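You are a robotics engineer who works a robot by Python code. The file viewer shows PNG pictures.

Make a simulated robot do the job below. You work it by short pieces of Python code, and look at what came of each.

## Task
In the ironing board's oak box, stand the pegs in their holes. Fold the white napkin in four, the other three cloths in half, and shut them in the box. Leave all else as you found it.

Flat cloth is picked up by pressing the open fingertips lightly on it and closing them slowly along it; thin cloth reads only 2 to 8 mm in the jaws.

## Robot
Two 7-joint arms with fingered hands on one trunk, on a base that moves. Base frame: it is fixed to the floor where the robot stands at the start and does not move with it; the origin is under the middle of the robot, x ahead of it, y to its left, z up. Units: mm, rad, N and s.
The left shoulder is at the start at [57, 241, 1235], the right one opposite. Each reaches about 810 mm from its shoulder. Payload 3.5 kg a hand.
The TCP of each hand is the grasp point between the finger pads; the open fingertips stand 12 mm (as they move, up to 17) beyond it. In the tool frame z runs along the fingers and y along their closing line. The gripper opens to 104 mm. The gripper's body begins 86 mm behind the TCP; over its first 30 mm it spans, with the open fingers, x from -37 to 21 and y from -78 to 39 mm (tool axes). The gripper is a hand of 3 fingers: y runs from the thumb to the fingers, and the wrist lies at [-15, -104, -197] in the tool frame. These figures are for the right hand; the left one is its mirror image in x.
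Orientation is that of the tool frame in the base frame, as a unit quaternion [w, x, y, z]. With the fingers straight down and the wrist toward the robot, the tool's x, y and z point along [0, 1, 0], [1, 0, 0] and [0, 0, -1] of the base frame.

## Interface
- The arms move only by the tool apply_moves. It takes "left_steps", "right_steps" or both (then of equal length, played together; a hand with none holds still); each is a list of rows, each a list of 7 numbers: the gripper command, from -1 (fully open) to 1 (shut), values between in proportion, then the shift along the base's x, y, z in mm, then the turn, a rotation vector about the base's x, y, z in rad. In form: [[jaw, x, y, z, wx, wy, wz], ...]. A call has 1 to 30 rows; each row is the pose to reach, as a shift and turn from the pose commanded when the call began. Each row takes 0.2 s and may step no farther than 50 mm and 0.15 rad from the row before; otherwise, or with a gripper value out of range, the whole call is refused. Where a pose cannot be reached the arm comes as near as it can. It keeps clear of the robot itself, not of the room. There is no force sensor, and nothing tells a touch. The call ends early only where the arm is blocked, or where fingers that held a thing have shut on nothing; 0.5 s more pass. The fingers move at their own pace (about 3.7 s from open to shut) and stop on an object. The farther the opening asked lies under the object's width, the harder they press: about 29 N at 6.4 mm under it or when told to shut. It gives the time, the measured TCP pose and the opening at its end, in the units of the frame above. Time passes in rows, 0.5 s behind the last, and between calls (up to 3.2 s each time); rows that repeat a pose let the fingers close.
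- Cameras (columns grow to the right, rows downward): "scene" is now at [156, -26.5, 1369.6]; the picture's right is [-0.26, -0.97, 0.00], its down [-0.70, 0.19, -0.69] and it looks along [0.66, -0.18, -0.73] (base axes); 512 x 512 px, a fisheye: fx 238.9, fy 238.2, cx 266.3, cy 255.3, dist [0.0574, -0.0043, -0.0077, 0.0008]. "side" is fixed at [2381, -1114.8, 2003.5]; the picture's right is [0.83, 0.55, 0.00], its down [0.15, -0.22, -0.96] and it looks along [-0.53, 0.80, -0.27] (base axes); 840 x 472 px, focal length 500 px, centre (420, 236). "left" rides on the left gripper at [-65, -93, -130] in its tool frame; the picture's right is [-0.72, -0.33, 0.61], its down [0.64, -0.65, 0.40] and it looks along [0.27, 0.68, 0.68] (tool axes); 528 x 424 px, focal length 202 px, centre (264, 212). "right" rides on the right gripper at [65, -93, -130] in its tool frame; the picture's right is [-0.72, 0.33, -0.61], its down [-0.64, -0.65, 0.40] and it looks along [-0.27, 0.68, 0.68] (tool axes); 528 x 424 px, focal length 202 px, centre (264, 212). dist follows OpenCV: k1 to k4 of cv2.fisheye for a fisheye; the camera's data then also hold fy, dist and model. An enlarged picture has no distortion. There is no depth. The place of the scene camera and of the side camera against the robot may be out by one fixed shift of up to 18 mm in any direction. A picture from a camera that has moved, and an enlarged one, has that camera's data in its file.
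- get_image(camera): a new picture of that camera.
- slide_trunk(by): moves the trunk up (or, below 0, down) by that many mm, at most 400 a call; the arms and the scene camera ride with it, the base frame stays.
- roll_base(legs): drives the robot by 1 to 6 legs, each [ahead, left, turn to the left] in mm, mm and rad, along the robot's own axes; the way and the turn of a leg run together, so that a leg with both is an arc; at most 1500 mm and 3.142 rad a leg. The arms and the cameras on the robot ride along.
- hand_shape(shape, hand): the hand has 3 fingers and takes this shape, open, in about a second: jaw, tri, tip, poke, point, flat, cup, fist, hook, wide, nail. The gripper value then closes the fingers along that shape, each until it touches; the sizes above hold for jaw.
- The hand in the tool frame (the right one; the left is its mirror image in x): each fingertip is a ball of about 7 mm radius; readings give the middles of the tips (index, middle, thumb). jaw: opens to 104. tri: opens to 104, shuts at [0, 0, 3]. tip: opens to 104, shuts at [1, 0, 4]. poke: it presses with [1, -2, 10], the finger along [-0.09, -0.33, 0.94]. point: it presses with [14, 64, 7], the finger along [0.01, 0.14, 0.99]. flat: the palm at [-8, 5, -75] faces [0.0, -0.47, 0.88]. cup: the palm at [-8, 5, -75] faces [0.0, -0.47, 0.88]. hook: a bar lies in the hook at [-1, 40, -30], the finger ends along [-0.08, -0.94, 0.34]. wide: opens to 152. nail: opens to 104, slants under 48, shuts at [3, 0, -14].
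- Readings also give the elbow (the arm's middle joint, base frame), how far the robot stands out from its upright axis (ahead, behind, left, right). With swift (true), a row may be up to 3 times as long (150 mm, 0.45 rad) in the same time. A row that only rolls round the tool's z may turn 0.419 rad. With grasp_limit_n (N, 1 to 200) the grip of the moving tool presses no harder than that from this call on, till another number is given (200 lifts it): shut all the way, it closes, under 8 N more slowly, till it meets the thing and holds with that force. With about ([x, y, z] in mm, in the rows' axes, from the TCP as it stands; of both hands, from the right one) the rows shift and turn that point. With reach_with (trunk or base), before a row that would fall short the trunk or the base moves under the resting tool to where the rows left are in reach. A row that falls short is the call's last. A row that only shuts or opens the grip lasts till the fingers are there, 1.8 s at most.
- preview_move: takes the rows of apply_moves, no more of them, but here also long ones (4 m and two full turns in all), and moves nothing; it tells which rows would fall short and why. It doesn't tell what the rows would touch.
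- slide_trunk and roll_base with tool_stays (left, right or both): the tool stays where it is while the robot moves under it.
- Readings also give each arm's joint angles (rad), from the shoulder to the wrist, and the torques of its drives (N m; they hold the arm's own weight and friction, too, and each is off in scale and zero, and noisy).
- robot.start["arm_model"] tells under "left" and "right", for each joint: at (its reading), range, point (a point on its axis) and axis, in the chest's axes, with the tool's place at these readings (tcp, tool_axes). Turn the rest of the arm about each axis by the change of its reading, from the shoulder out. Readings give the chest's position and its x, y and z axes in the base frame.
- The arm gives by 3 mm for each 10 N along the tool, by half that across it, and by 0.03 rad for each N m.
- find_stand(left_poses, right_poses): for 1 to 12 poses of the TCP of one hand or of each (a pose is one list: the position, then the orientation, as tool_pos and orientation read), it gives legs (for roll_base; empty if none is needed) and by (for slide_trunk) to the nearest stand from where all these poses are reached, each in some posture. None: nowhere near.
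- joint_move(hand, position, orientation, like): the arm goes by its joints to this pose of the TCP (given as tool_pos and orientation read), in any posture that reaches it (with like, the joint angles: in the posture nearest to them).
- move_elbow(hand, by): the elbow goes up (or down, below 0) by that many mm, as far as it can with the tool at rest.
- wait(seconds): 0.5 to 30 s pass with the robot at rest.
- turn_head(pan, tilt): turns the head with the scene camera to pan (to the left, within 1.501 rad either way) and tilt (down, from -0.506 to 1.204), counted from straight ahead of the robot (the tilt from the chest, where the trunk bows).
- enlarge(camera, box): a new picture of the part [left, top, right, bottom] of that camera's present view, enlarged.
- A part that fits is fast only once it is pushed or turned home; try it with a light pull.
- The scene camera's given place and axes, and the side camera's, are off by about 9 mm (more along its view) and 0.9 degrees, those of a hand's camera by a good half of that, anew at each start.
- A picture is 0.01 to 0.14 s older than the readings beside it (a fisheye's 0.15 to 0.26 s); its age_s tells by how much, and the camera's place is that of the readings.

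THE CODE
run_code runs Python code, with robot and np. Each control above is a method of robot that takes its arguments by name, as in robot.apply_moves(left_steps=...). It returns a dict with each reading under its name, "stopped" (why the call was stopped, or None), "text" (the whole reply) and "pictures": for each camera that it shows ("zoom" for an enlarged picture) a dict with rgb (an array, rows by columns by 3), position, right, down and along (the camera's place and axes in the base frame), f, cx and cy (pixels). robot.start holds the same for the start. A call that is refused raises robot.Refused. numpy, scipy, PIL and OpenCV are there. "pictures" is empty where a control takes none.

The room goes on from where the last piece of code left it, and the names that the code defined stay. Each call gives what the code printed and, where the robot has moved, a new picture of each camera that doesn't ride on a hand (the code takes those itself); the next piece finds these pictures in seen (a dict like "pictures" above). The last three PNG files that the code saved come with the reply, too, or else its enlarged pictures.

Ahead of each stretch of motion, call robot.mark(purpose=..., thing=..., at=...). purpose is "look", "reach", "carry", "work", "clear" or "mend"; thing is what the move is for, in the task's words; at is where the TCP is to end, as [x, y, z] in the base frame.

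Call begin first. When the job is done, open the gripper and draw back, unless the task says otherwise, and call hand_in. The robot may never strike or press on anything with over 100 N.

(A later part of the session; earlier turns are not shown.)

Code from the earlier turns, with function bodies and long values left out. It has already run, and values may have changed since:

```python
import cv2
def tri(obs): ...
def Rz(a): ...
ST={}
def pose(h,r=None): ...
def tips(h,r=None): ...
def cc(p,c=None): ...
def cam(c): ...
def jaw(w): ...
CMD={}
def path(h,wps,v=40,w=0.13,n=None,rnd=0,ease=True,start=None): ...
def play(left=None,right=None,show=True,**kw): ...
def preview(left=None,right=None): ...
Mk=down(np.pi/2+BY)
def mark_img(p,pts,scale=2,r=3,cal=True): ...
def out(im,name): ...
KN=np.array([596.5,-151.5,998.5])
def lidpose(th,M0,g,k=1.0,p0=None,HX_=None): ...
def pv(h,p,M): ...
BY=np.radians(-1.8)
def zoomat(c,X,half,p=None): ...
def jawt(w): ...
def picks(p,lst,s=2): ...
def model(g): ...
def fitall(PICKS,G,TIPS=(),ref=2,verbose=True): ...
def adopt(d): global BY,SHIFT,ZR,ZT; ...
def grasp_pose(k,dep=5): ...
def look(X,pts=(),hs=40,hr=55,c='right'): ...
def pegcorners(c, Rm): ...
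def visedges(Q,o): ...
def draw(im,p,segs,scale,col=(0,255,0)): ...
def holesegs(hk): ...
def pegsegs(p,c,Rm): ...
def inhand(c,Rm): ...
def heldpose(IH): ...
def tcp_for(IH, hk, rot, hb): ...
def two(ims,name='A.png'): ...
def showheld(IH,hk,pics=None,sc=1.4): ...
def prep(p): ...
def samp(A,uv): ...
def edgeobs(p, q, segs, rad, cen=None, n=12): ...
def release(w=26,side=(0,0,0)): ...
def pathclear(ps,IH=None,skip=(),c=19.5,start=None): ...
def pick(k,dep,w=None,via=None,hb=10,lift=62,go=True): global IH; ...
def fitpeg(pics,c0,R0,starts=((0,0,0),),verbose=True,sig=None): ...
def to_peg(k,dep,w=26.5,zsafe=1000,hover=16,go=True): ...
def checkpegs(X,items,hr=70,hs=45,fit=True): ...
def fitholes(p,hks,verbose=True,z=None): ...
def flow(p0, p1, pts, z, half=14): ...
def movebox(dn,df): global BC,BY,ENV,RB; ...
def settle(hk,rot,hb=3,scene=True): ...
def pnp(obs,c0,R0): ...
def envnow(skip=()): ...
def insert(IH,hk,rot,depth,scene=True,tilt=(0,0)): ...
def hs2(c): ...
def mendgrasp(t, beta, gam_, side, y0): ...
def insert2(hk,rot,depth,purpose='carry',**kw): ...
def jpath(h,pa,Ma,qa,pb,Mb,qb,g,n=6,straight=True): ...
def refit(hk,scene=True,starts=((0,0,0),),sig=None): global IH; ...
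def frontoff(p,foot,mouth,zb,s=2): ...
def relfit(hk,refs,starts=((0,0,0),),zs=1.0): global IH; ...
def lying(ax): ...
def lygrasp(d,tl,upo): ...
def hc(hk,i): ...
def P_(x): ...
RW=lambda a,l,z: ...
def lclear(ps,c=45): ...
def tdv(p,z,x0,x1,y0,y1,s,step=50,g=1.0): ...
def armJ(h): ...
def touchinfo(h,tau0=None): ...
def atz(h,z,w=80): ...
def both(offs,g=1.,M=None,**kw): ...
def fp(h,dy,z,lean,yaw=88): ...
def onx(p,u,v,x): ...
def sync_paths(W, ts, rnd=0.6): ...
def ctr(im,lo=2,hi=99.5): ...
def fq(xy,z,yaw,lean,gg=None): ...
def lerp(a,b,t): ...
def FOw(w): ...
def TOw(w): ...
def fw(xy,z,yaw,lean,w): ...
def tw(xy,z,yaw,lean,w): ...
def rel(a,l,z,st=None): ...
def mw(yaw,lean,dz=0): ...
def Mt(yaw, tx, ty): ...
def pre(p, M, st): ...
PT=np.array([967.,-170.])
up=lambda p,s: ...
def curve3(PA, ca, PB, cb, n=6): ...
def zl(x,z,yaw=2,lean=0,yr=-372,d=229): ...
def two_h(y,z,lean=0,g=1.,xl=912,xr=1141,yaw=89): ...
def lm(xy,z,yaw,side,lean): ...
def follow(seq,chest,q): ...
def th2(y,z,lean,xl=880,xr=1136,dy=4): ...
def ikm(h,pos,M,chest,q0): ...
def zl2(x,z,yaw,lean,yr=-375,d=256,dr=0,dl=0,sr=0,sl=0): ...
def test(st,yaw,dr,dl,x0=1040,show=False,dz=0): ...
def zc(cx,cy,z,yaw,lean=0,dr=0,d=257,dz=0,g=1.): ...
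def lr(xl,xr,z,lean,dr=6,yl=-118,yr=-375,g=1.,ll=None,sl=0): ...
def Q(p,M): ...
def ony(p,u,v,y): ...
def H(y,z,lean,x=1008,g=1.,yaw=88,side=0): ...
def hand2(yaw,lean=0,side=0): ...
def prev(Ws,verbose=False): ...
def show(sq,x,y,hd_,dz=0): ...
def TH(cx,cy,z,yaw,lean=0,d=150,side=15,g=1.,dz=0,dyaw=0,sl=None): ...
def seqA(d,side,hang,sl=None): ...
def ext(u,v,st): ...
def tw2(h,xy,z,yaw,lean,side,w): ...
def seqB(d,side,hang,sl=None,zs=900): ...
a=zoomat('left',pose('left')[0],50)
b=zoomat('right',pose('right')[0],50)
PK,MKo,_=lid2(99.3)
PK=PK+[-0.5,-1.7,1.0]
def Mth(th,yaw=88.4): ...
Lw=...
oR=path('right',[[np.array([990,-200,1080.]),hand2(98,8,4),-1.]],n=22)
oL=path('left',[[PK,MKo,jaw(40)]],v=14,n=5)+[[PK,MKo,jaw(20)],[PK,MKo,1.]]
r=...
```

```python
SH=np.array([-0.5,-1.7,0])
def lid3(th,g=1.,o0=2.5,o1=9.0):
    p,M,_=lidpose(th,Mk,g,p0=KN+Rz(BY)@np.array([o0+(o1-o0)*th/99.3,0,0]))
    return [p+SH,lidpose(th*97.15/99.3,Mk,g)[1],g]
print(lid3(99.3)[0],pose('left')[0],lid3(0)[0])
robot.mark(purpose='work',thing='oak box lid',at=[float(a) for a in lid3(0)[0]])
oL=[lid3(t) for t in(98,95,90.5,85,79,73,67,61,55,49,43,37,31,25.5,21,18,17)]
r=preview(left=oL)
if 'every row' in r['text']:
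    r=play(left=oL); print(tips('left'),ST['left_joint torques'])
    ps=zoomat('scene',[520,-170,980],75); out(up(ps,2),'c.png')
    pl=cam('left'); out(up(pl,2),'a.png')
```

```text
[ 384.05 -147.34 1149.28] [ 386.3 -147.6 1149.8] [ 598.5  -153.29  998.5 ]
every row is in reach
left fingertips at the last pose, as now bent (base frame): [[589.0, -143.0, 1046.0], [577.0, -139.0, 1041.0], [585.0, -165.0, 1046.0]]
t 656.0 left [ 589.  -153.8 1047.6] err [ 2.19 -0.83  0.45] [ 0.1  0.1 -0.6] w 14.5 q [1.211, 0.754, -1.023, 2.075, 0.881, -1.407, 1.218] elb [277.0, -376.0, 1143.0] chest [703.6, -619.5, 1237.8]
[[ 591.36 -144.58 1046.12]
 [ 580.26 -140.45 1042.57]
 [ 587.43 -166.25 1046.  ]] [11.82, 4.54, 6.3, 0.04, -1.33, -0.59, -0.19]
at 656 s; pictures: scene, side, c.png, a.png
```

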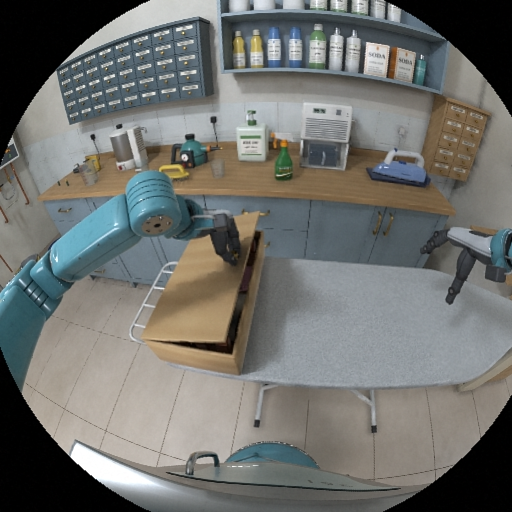

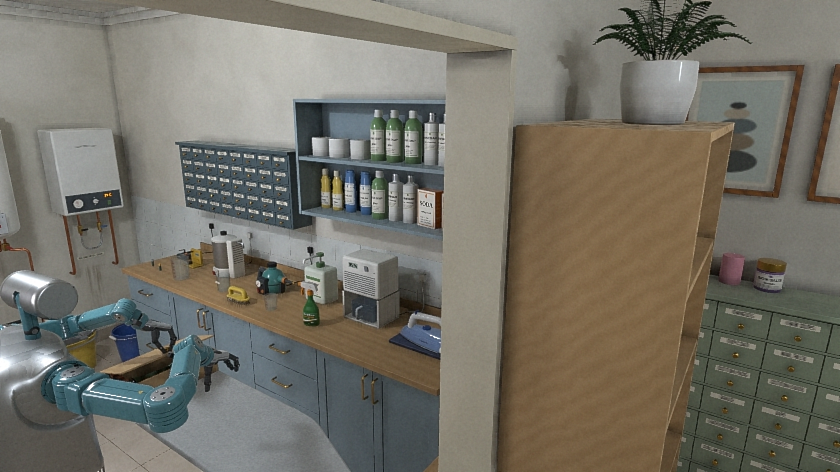

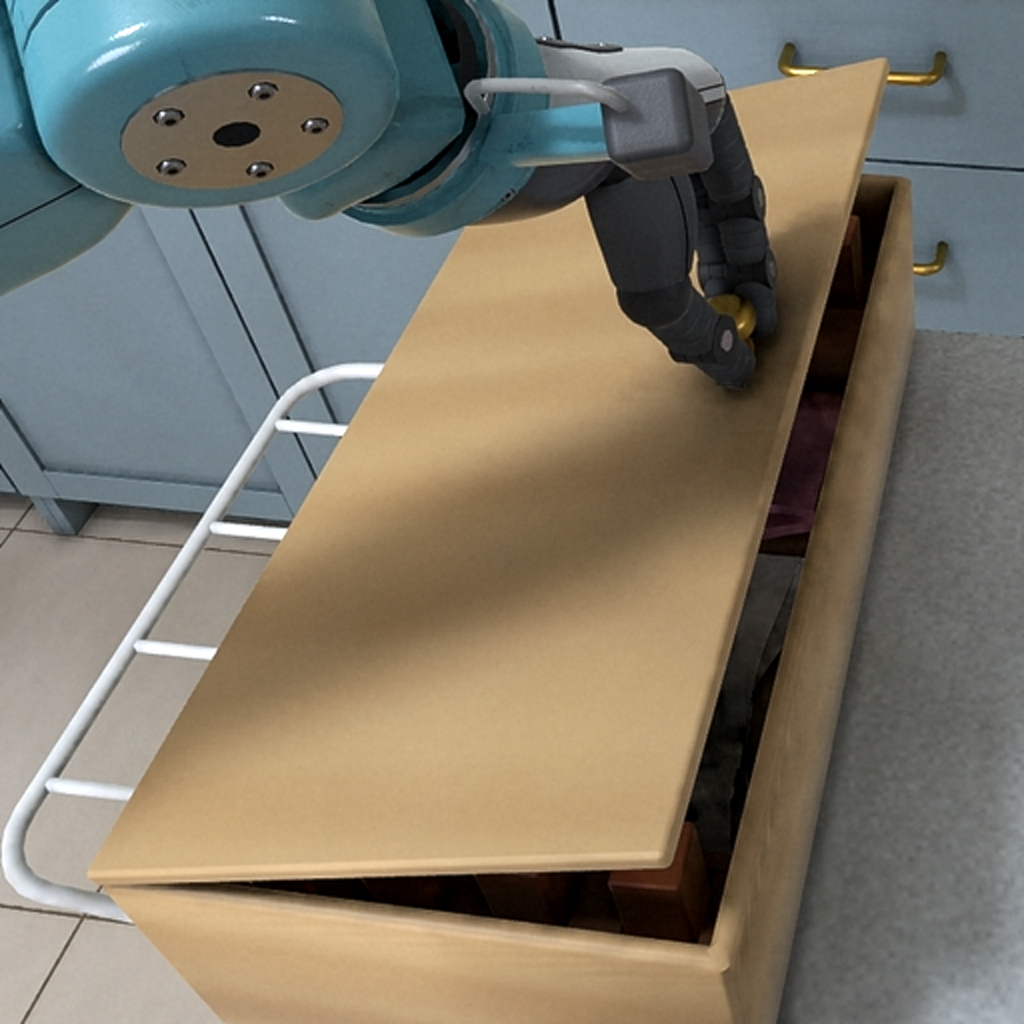

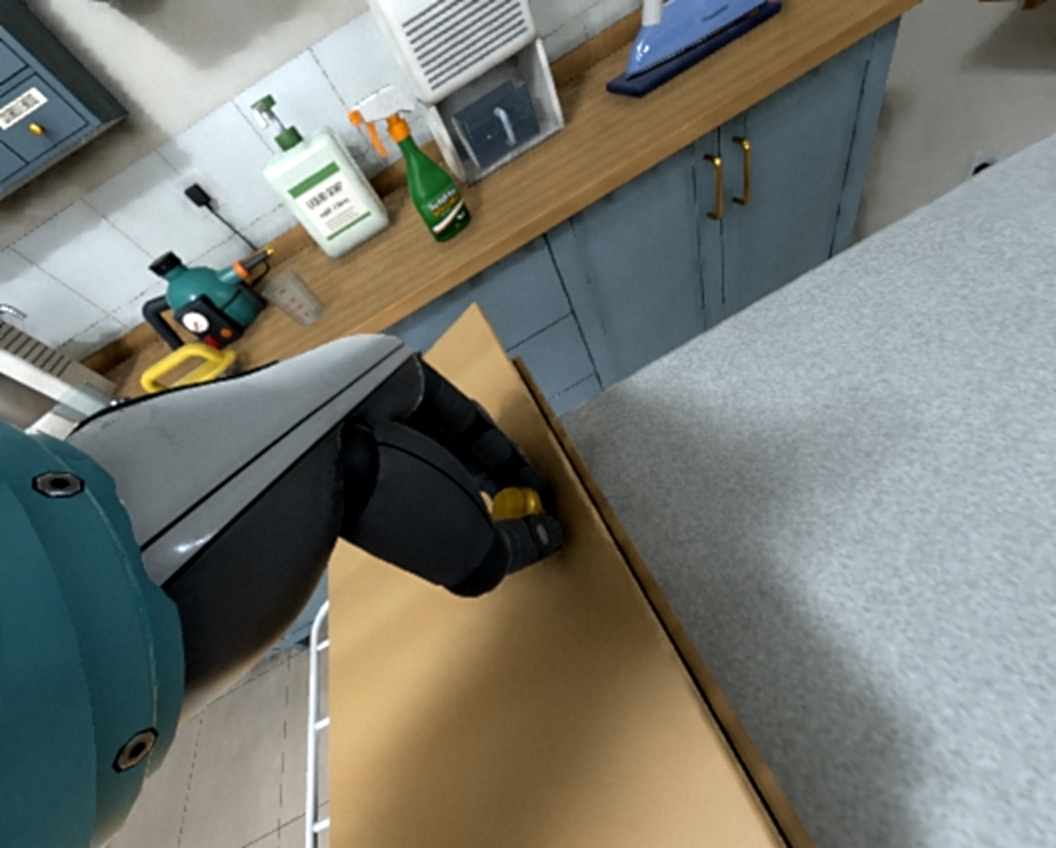

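```python
oL=[[lid3(t,o0=4.8)[0]+[0,-0.7,0],*lid3(t)[1:]] for t in(15.5,12.5,9,6,3.6,1.8,0.7,0.1)]
r=preview(left=oL)
if 'every row' in r['text']:
    r=play(left=oL); print(tips('left'),ST['left_joint torques'])
    ps=zoomat('scene',[560,-250,975],45); out(up(ps,2),'c.png')
    sd=zoomat('side',[580,-200,960],30); out(up(sd,1),'b.png')
    pr=zoomat('right',[615,-150,975],70); out(up(pr,2),'a.png')
```

```text
every row is in reach
left fingertips at the last pose, as now bent (base frame): [[603.0, -145.0, 997.0], [590.0, -141.0, 996.0], [599.0, -167.0, 998.0]]
t 657.8 left [ 601.1 -153.8  998.7] err [ 0.33  0.27 -0.1 ] [-0.3  0.2 -0.3] w 14.3 q [1.271, 0.579, -1.23, 2.0, 0.689, -1.607, 1.223] elb [323.0, -345.0, 1139.0] chest [703.4, -619.1, 1237.5]
[[ 602.91 -144.57  996.64]
 [ 589.6  -141.62  995.75]
 [ 599.17 -166.25  997.58]] [13.89, 1.41, 6.11, 1.26, -0.98, -0.32, -0.14]
at 658 s; pictures: scene, side, c.png, b.png, a.png
```

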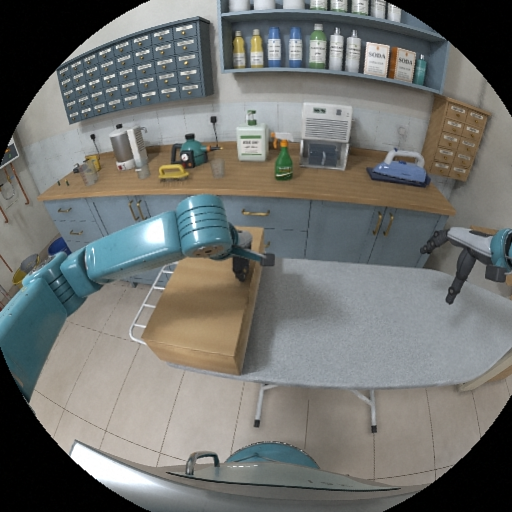

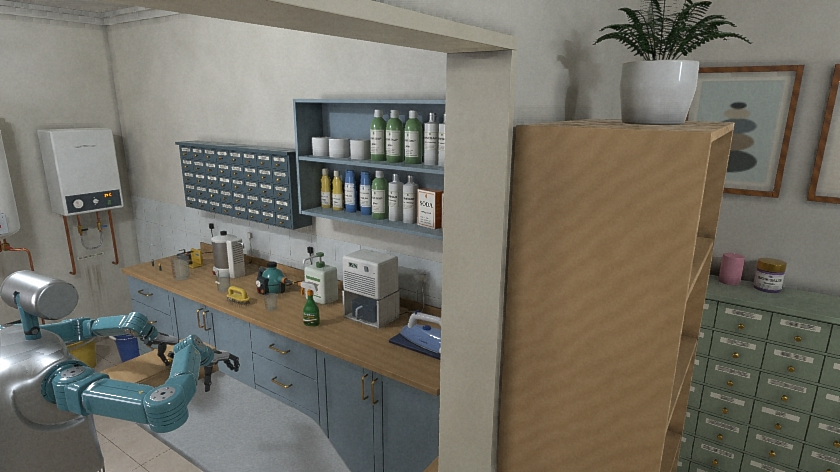

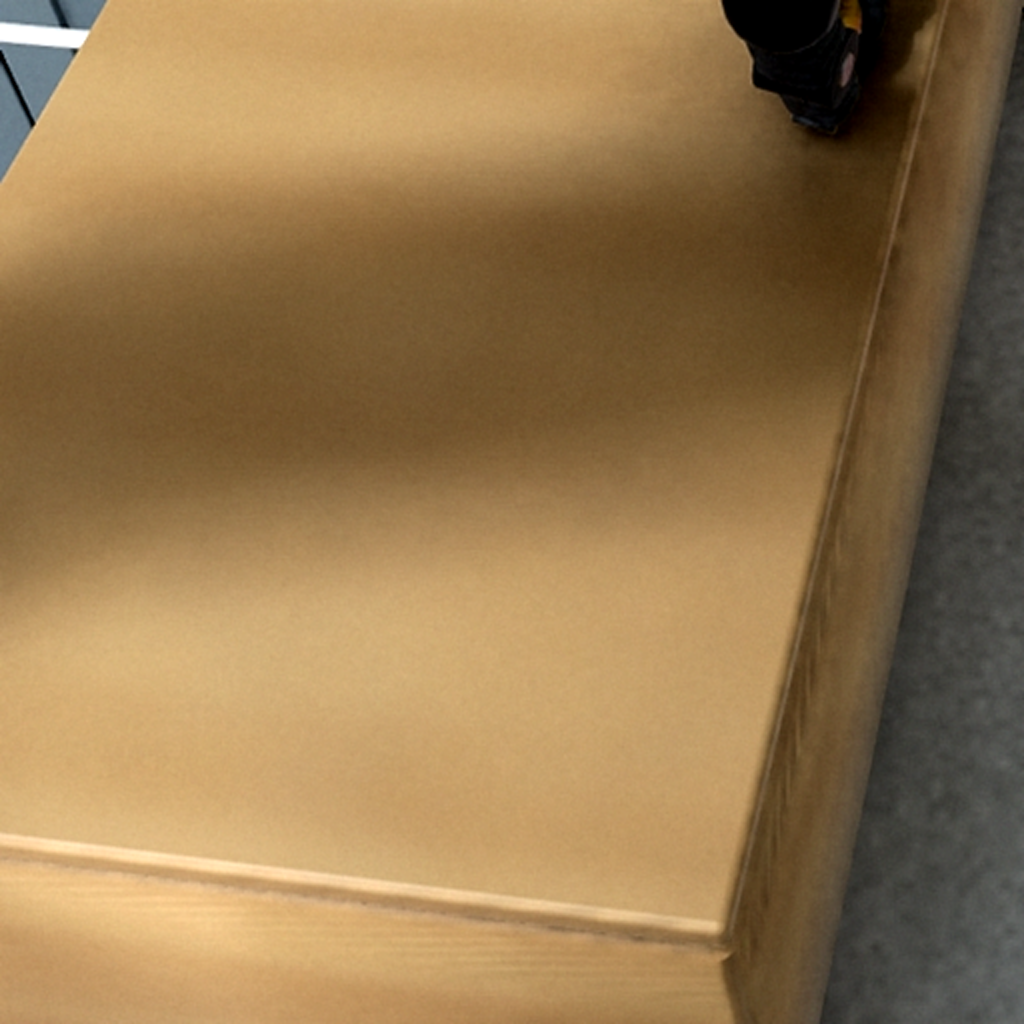

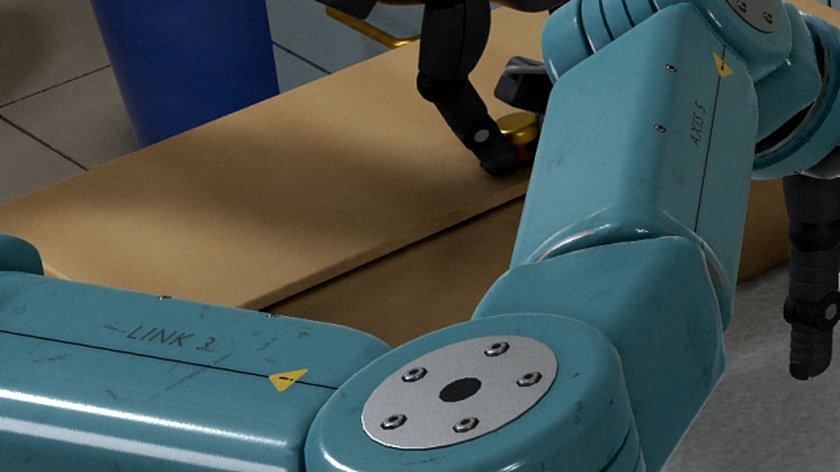

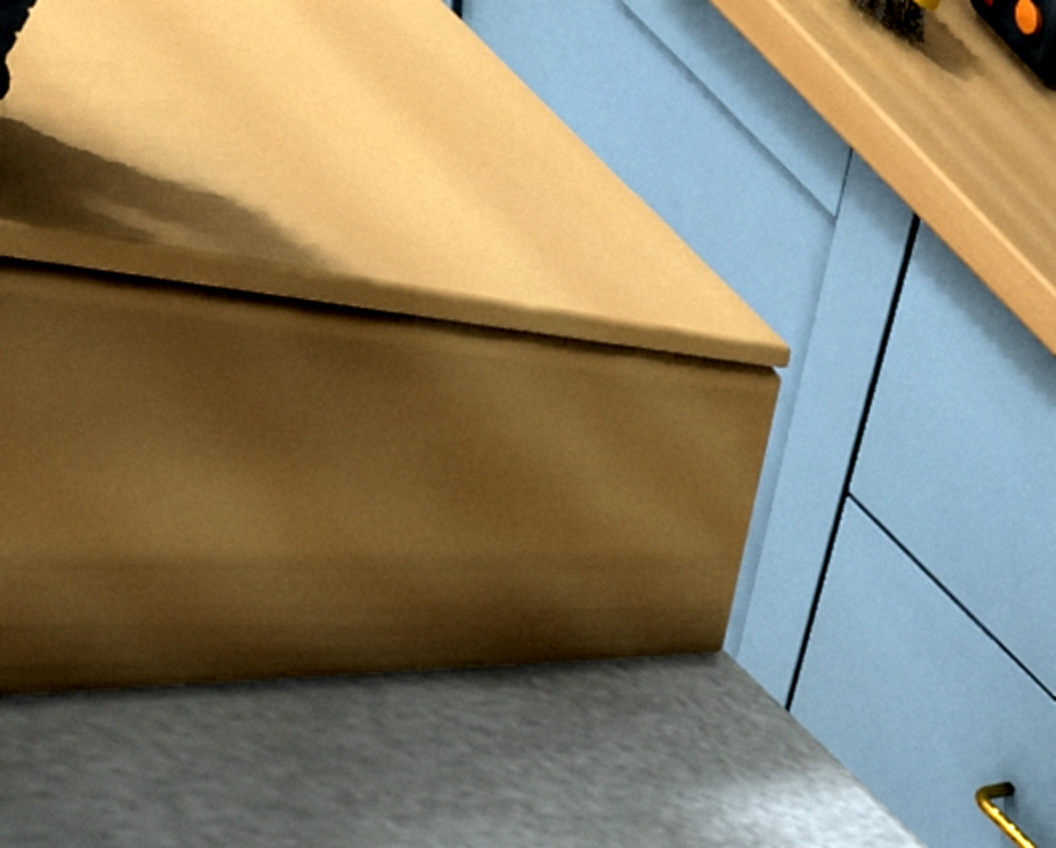

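```python
p0,M0,_=CMD['left']; p1=p0+[0.2,0,-2.3]
r=play(left=[[p0+[0.1,0,-1.3],M0,1.],[p1,M0,1.]])
robot.mark(purpose='clear',thing='oak box lid',at=[520.,-215.,1110.])
oL=[[p1,M0,jaw(46)]]
r=play(left=oL); print(tips('left'))
if ST['left_grip_width']>34:
    oL=path('left',[[p1+[-2,0,40],M0,jaw(62)],[np.array([520,-200,1100.]),hand2(86,6,-4),-1.]],v=22,rnd=1.)
    r=preview(left=oL)
    if 'every row' in r['text']: r=play(left=oL)
ps=zoomat('scene',[540,-190,960],80); out(up(ps,2),'c.png')
sd=zoomat('side',[560,-200,950],40); out(up(sd,1),'b.png')
pr=zoomat('right',[615,-150,975],70); out(up(pr,2),'a.png')
```

```text
t 658.4 left [ 601.3 -153.8  997.8] err [0.33 0.27 1.3 ] [-0.3  0.1 -0.3] w 14.3 q [1.269, 0.579, -1.232, 1.998, 0.686, -1.604, 1.223] elb [323.0, -346.0, 1139.0] chest [703.4, -619.3, 1237.6]
t 660.1 left [ 599.9 -153.7  999. ] err [-1.07  0.37  2.5 ] [ 0.   0.2 -0.1] w 46.7 q [1.271, 0.581, -1.23, 2.002, 0.682, -1.609, 1.227] elb [323.0, -346.0, 1139.0] chest [702.9, -619.5, 1237.5]
[[ 607.59 -120.52  995.89]
 [ 589.97 -124.19  994.92]
 [ 598.75 -181.68  995.9 ]]
every row is in reach
left fingertips at the last pose, as now bent (base frame): [[528.0, -167.0, 1100.0], [511.0, -170.0, 1098.0], [518.0, -227.0, 1094.0]]
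t 662.4 left [ 519.9 -199.7 1099.9] err [-0.1  0.3 -0.1] [-0.1 -0.  -0.2] w 95.2 q [1.333, 0.949, -0.981, 2.34, 0.953, -1.595, 1.166] elb [234.0, -404.0, 1184.0] chest [703.0, -619.0, 1236.7]
at 666 s; pictures: scene, side, c.png, b.png, a.png
```

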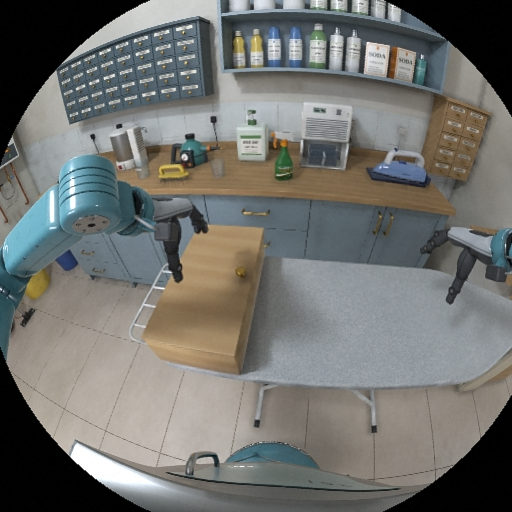

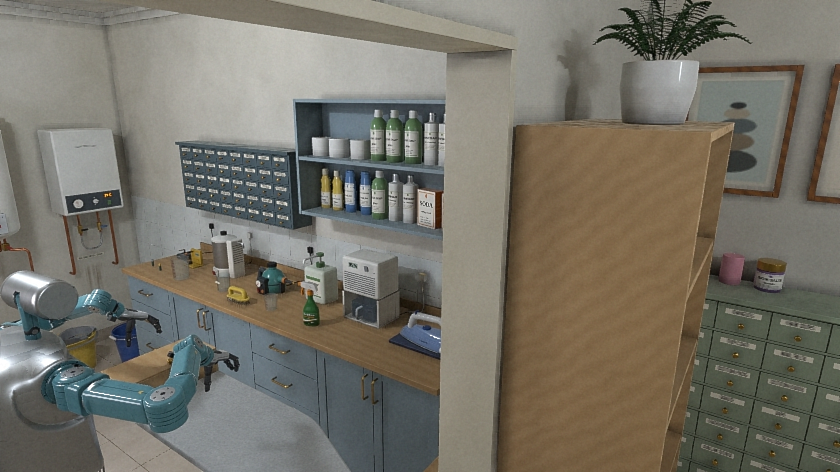

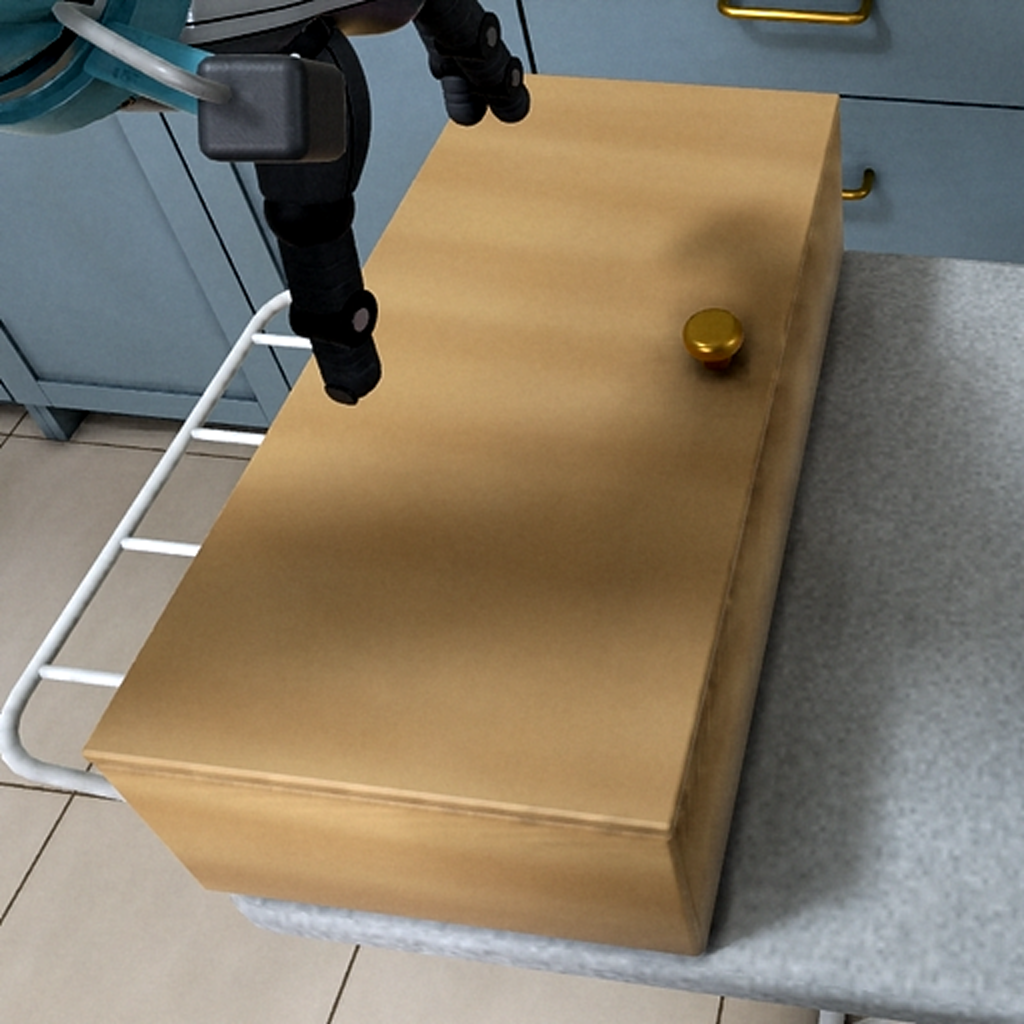

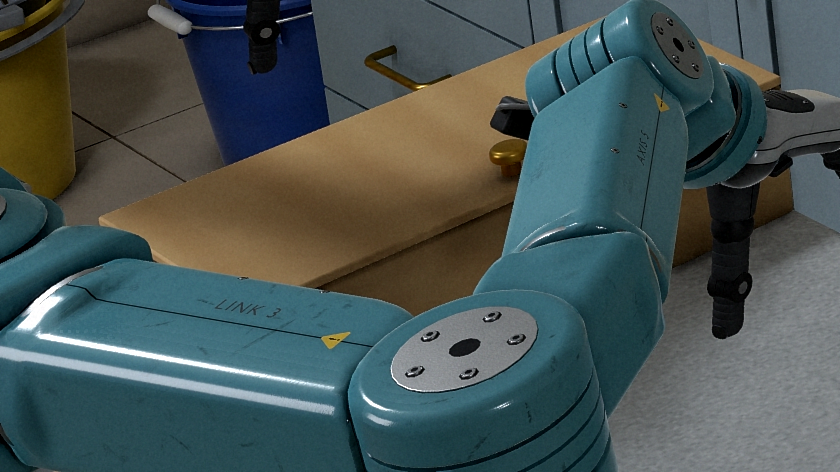

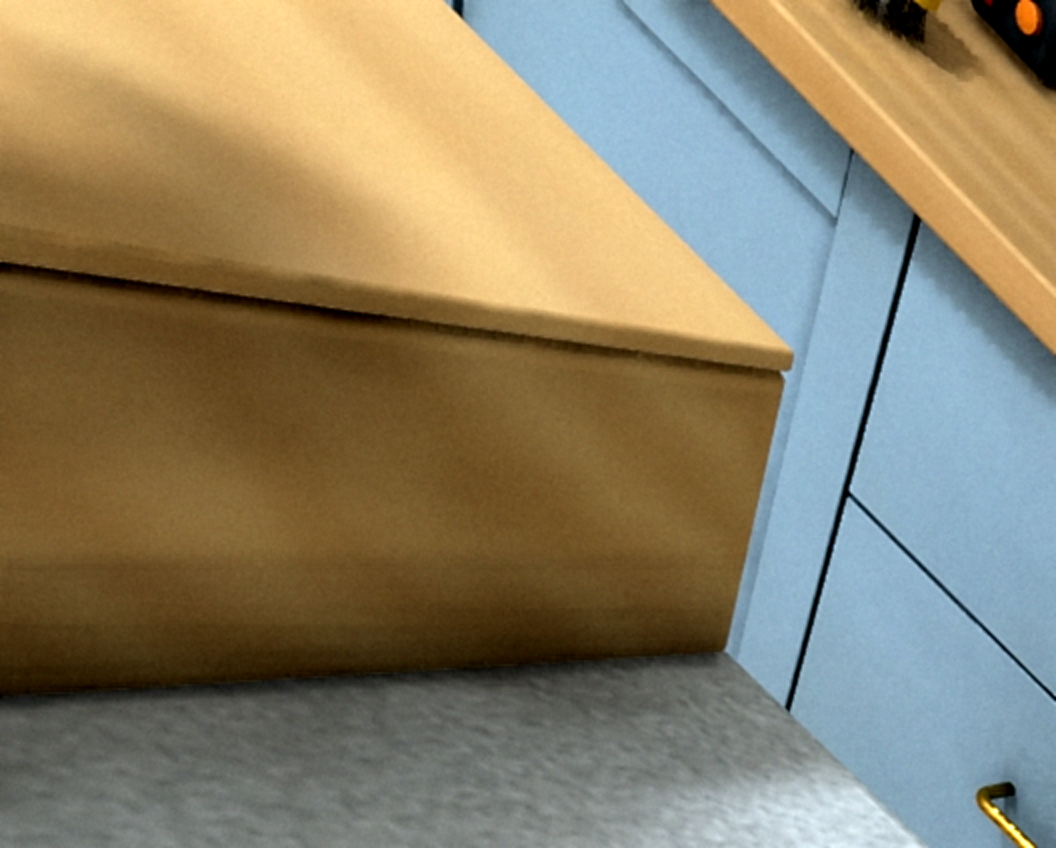

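```python
s0=robot.start['pictures']['side']['rgb'].astype(np.uint8); s1=cam('side')['rgb'].astype(np.uint8)
out(np.vstack([s0,s1]),'a.png')
print('knob top',tri([(cc(ps),356.5,163.5),(cc(sd),509,146)]),'was',PT['knob'].round(1))
print('lid corners now: near-back',tri([(cc(ps),41.5,375),(cc(sd),100,216)]),'far-front',tri([(cc(ps),419.5,47),(cc(sd),779,75),(cc(pr),396,176)]))
print({k:v.round(1) for k,v in PT.items()})
a=cv2.resize(s0[330:420,90:250],None,fx=5,fy=5,interpolation=cv2.INTER_CUBIC); b=cv2.resize(s1[330:420,90:250],None,fx=5,fy=5,interpolation=cv2.INTER_CUBIC); out(np.vstack([a,b]),'b.png')
print(ST['left_grip_width'],ST['right_grip_width'],tips('left'))
```

```text
Traceback (most recent call last):
  File "code306", line 3, in <module>
    print('knob top',tri([(cc(ps),356.5,163.5),(cc(sd),509,146)]),'was',PT['knob'].round(1))
                                                                        ~~^^^^^^^^
IndexError: only integers, slices (`:`), ellipsis (`...`), numpy.newaxis (`None`) and integer or boolean arrays are valid indices
at 668 s; pictures: a.png
```

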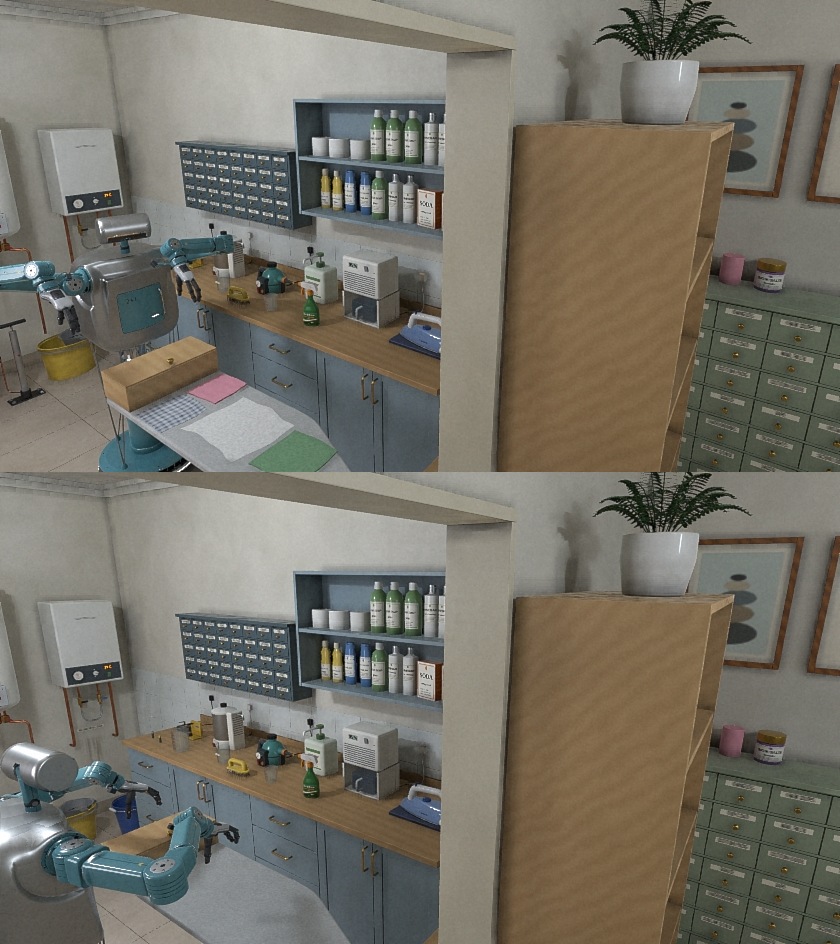

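```python
print('knob top',tri([(cc(ps),356.5,163.5),(cc(sd),509,146)]),'was (595,-153,1004)')
print('lid near-back',tri([(cc(ps),41.5,375),(cc(sd),100,216)]),'far-front',tri([(cc(ps),419.5,47),(cc(sd),779,75),(cc(pr),396,176)]))
a=cv2.resize(s0[325:420,90:250],None,fx=5,fy=5,interpolation=cv2.INTER_CUBIC); b=cv2.resize(s1[325:420,90:250],None,fx=5,fy=5,interpolation=cv2.INTER_CUBIC); out(np.vstack([a,b]),'b.png')
print(ST['left_grip_width'],ST['right_grip_width'],tips('left'))
```

```text
knob top (array([ 596.19, -152.87, 1005.83]), array([0.11, 0.11])) was (595,-153,1004)
lid near-back (array([ 427.12, -331.23,  985.77]), array([0.51, 0.51])) far-front (array([625.61,  29.68, 986.31]), array([0.32, 0.76, 0.63]))
95.2 102.8 [[ 530.21 -142.22 1103.1 ]
 [ 513.33 -141.1  1101.18]
 [ 516.28 -256.61 1092.34]]
at 668 s; pictures: b.png
```

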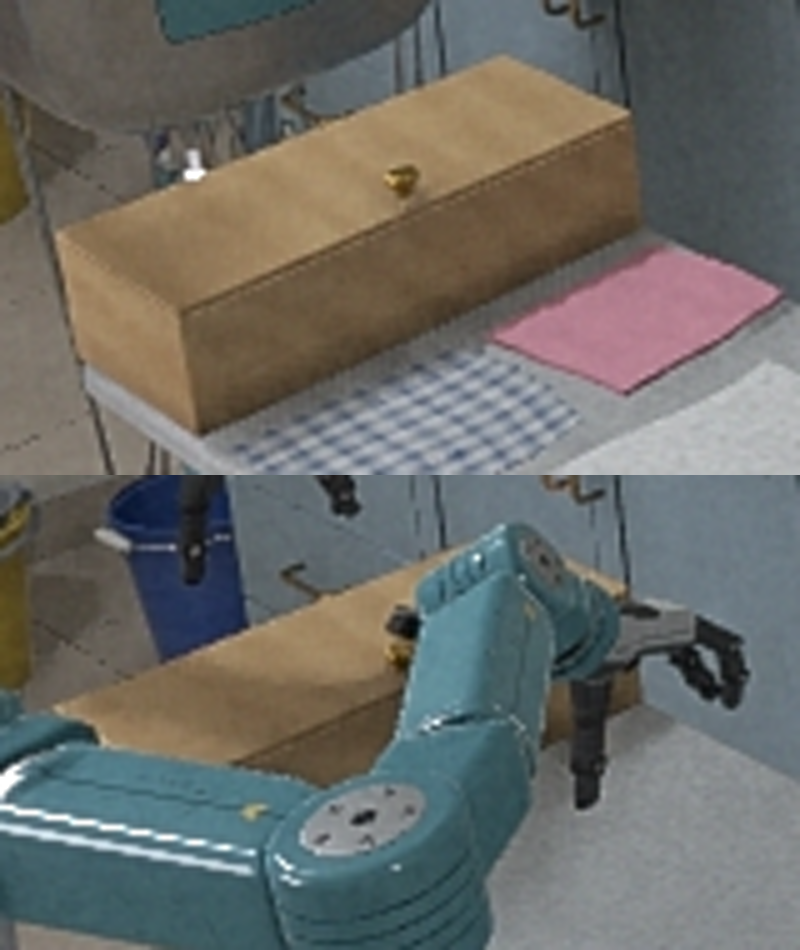

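Request:
hand_in()

```text
Handed in.
```

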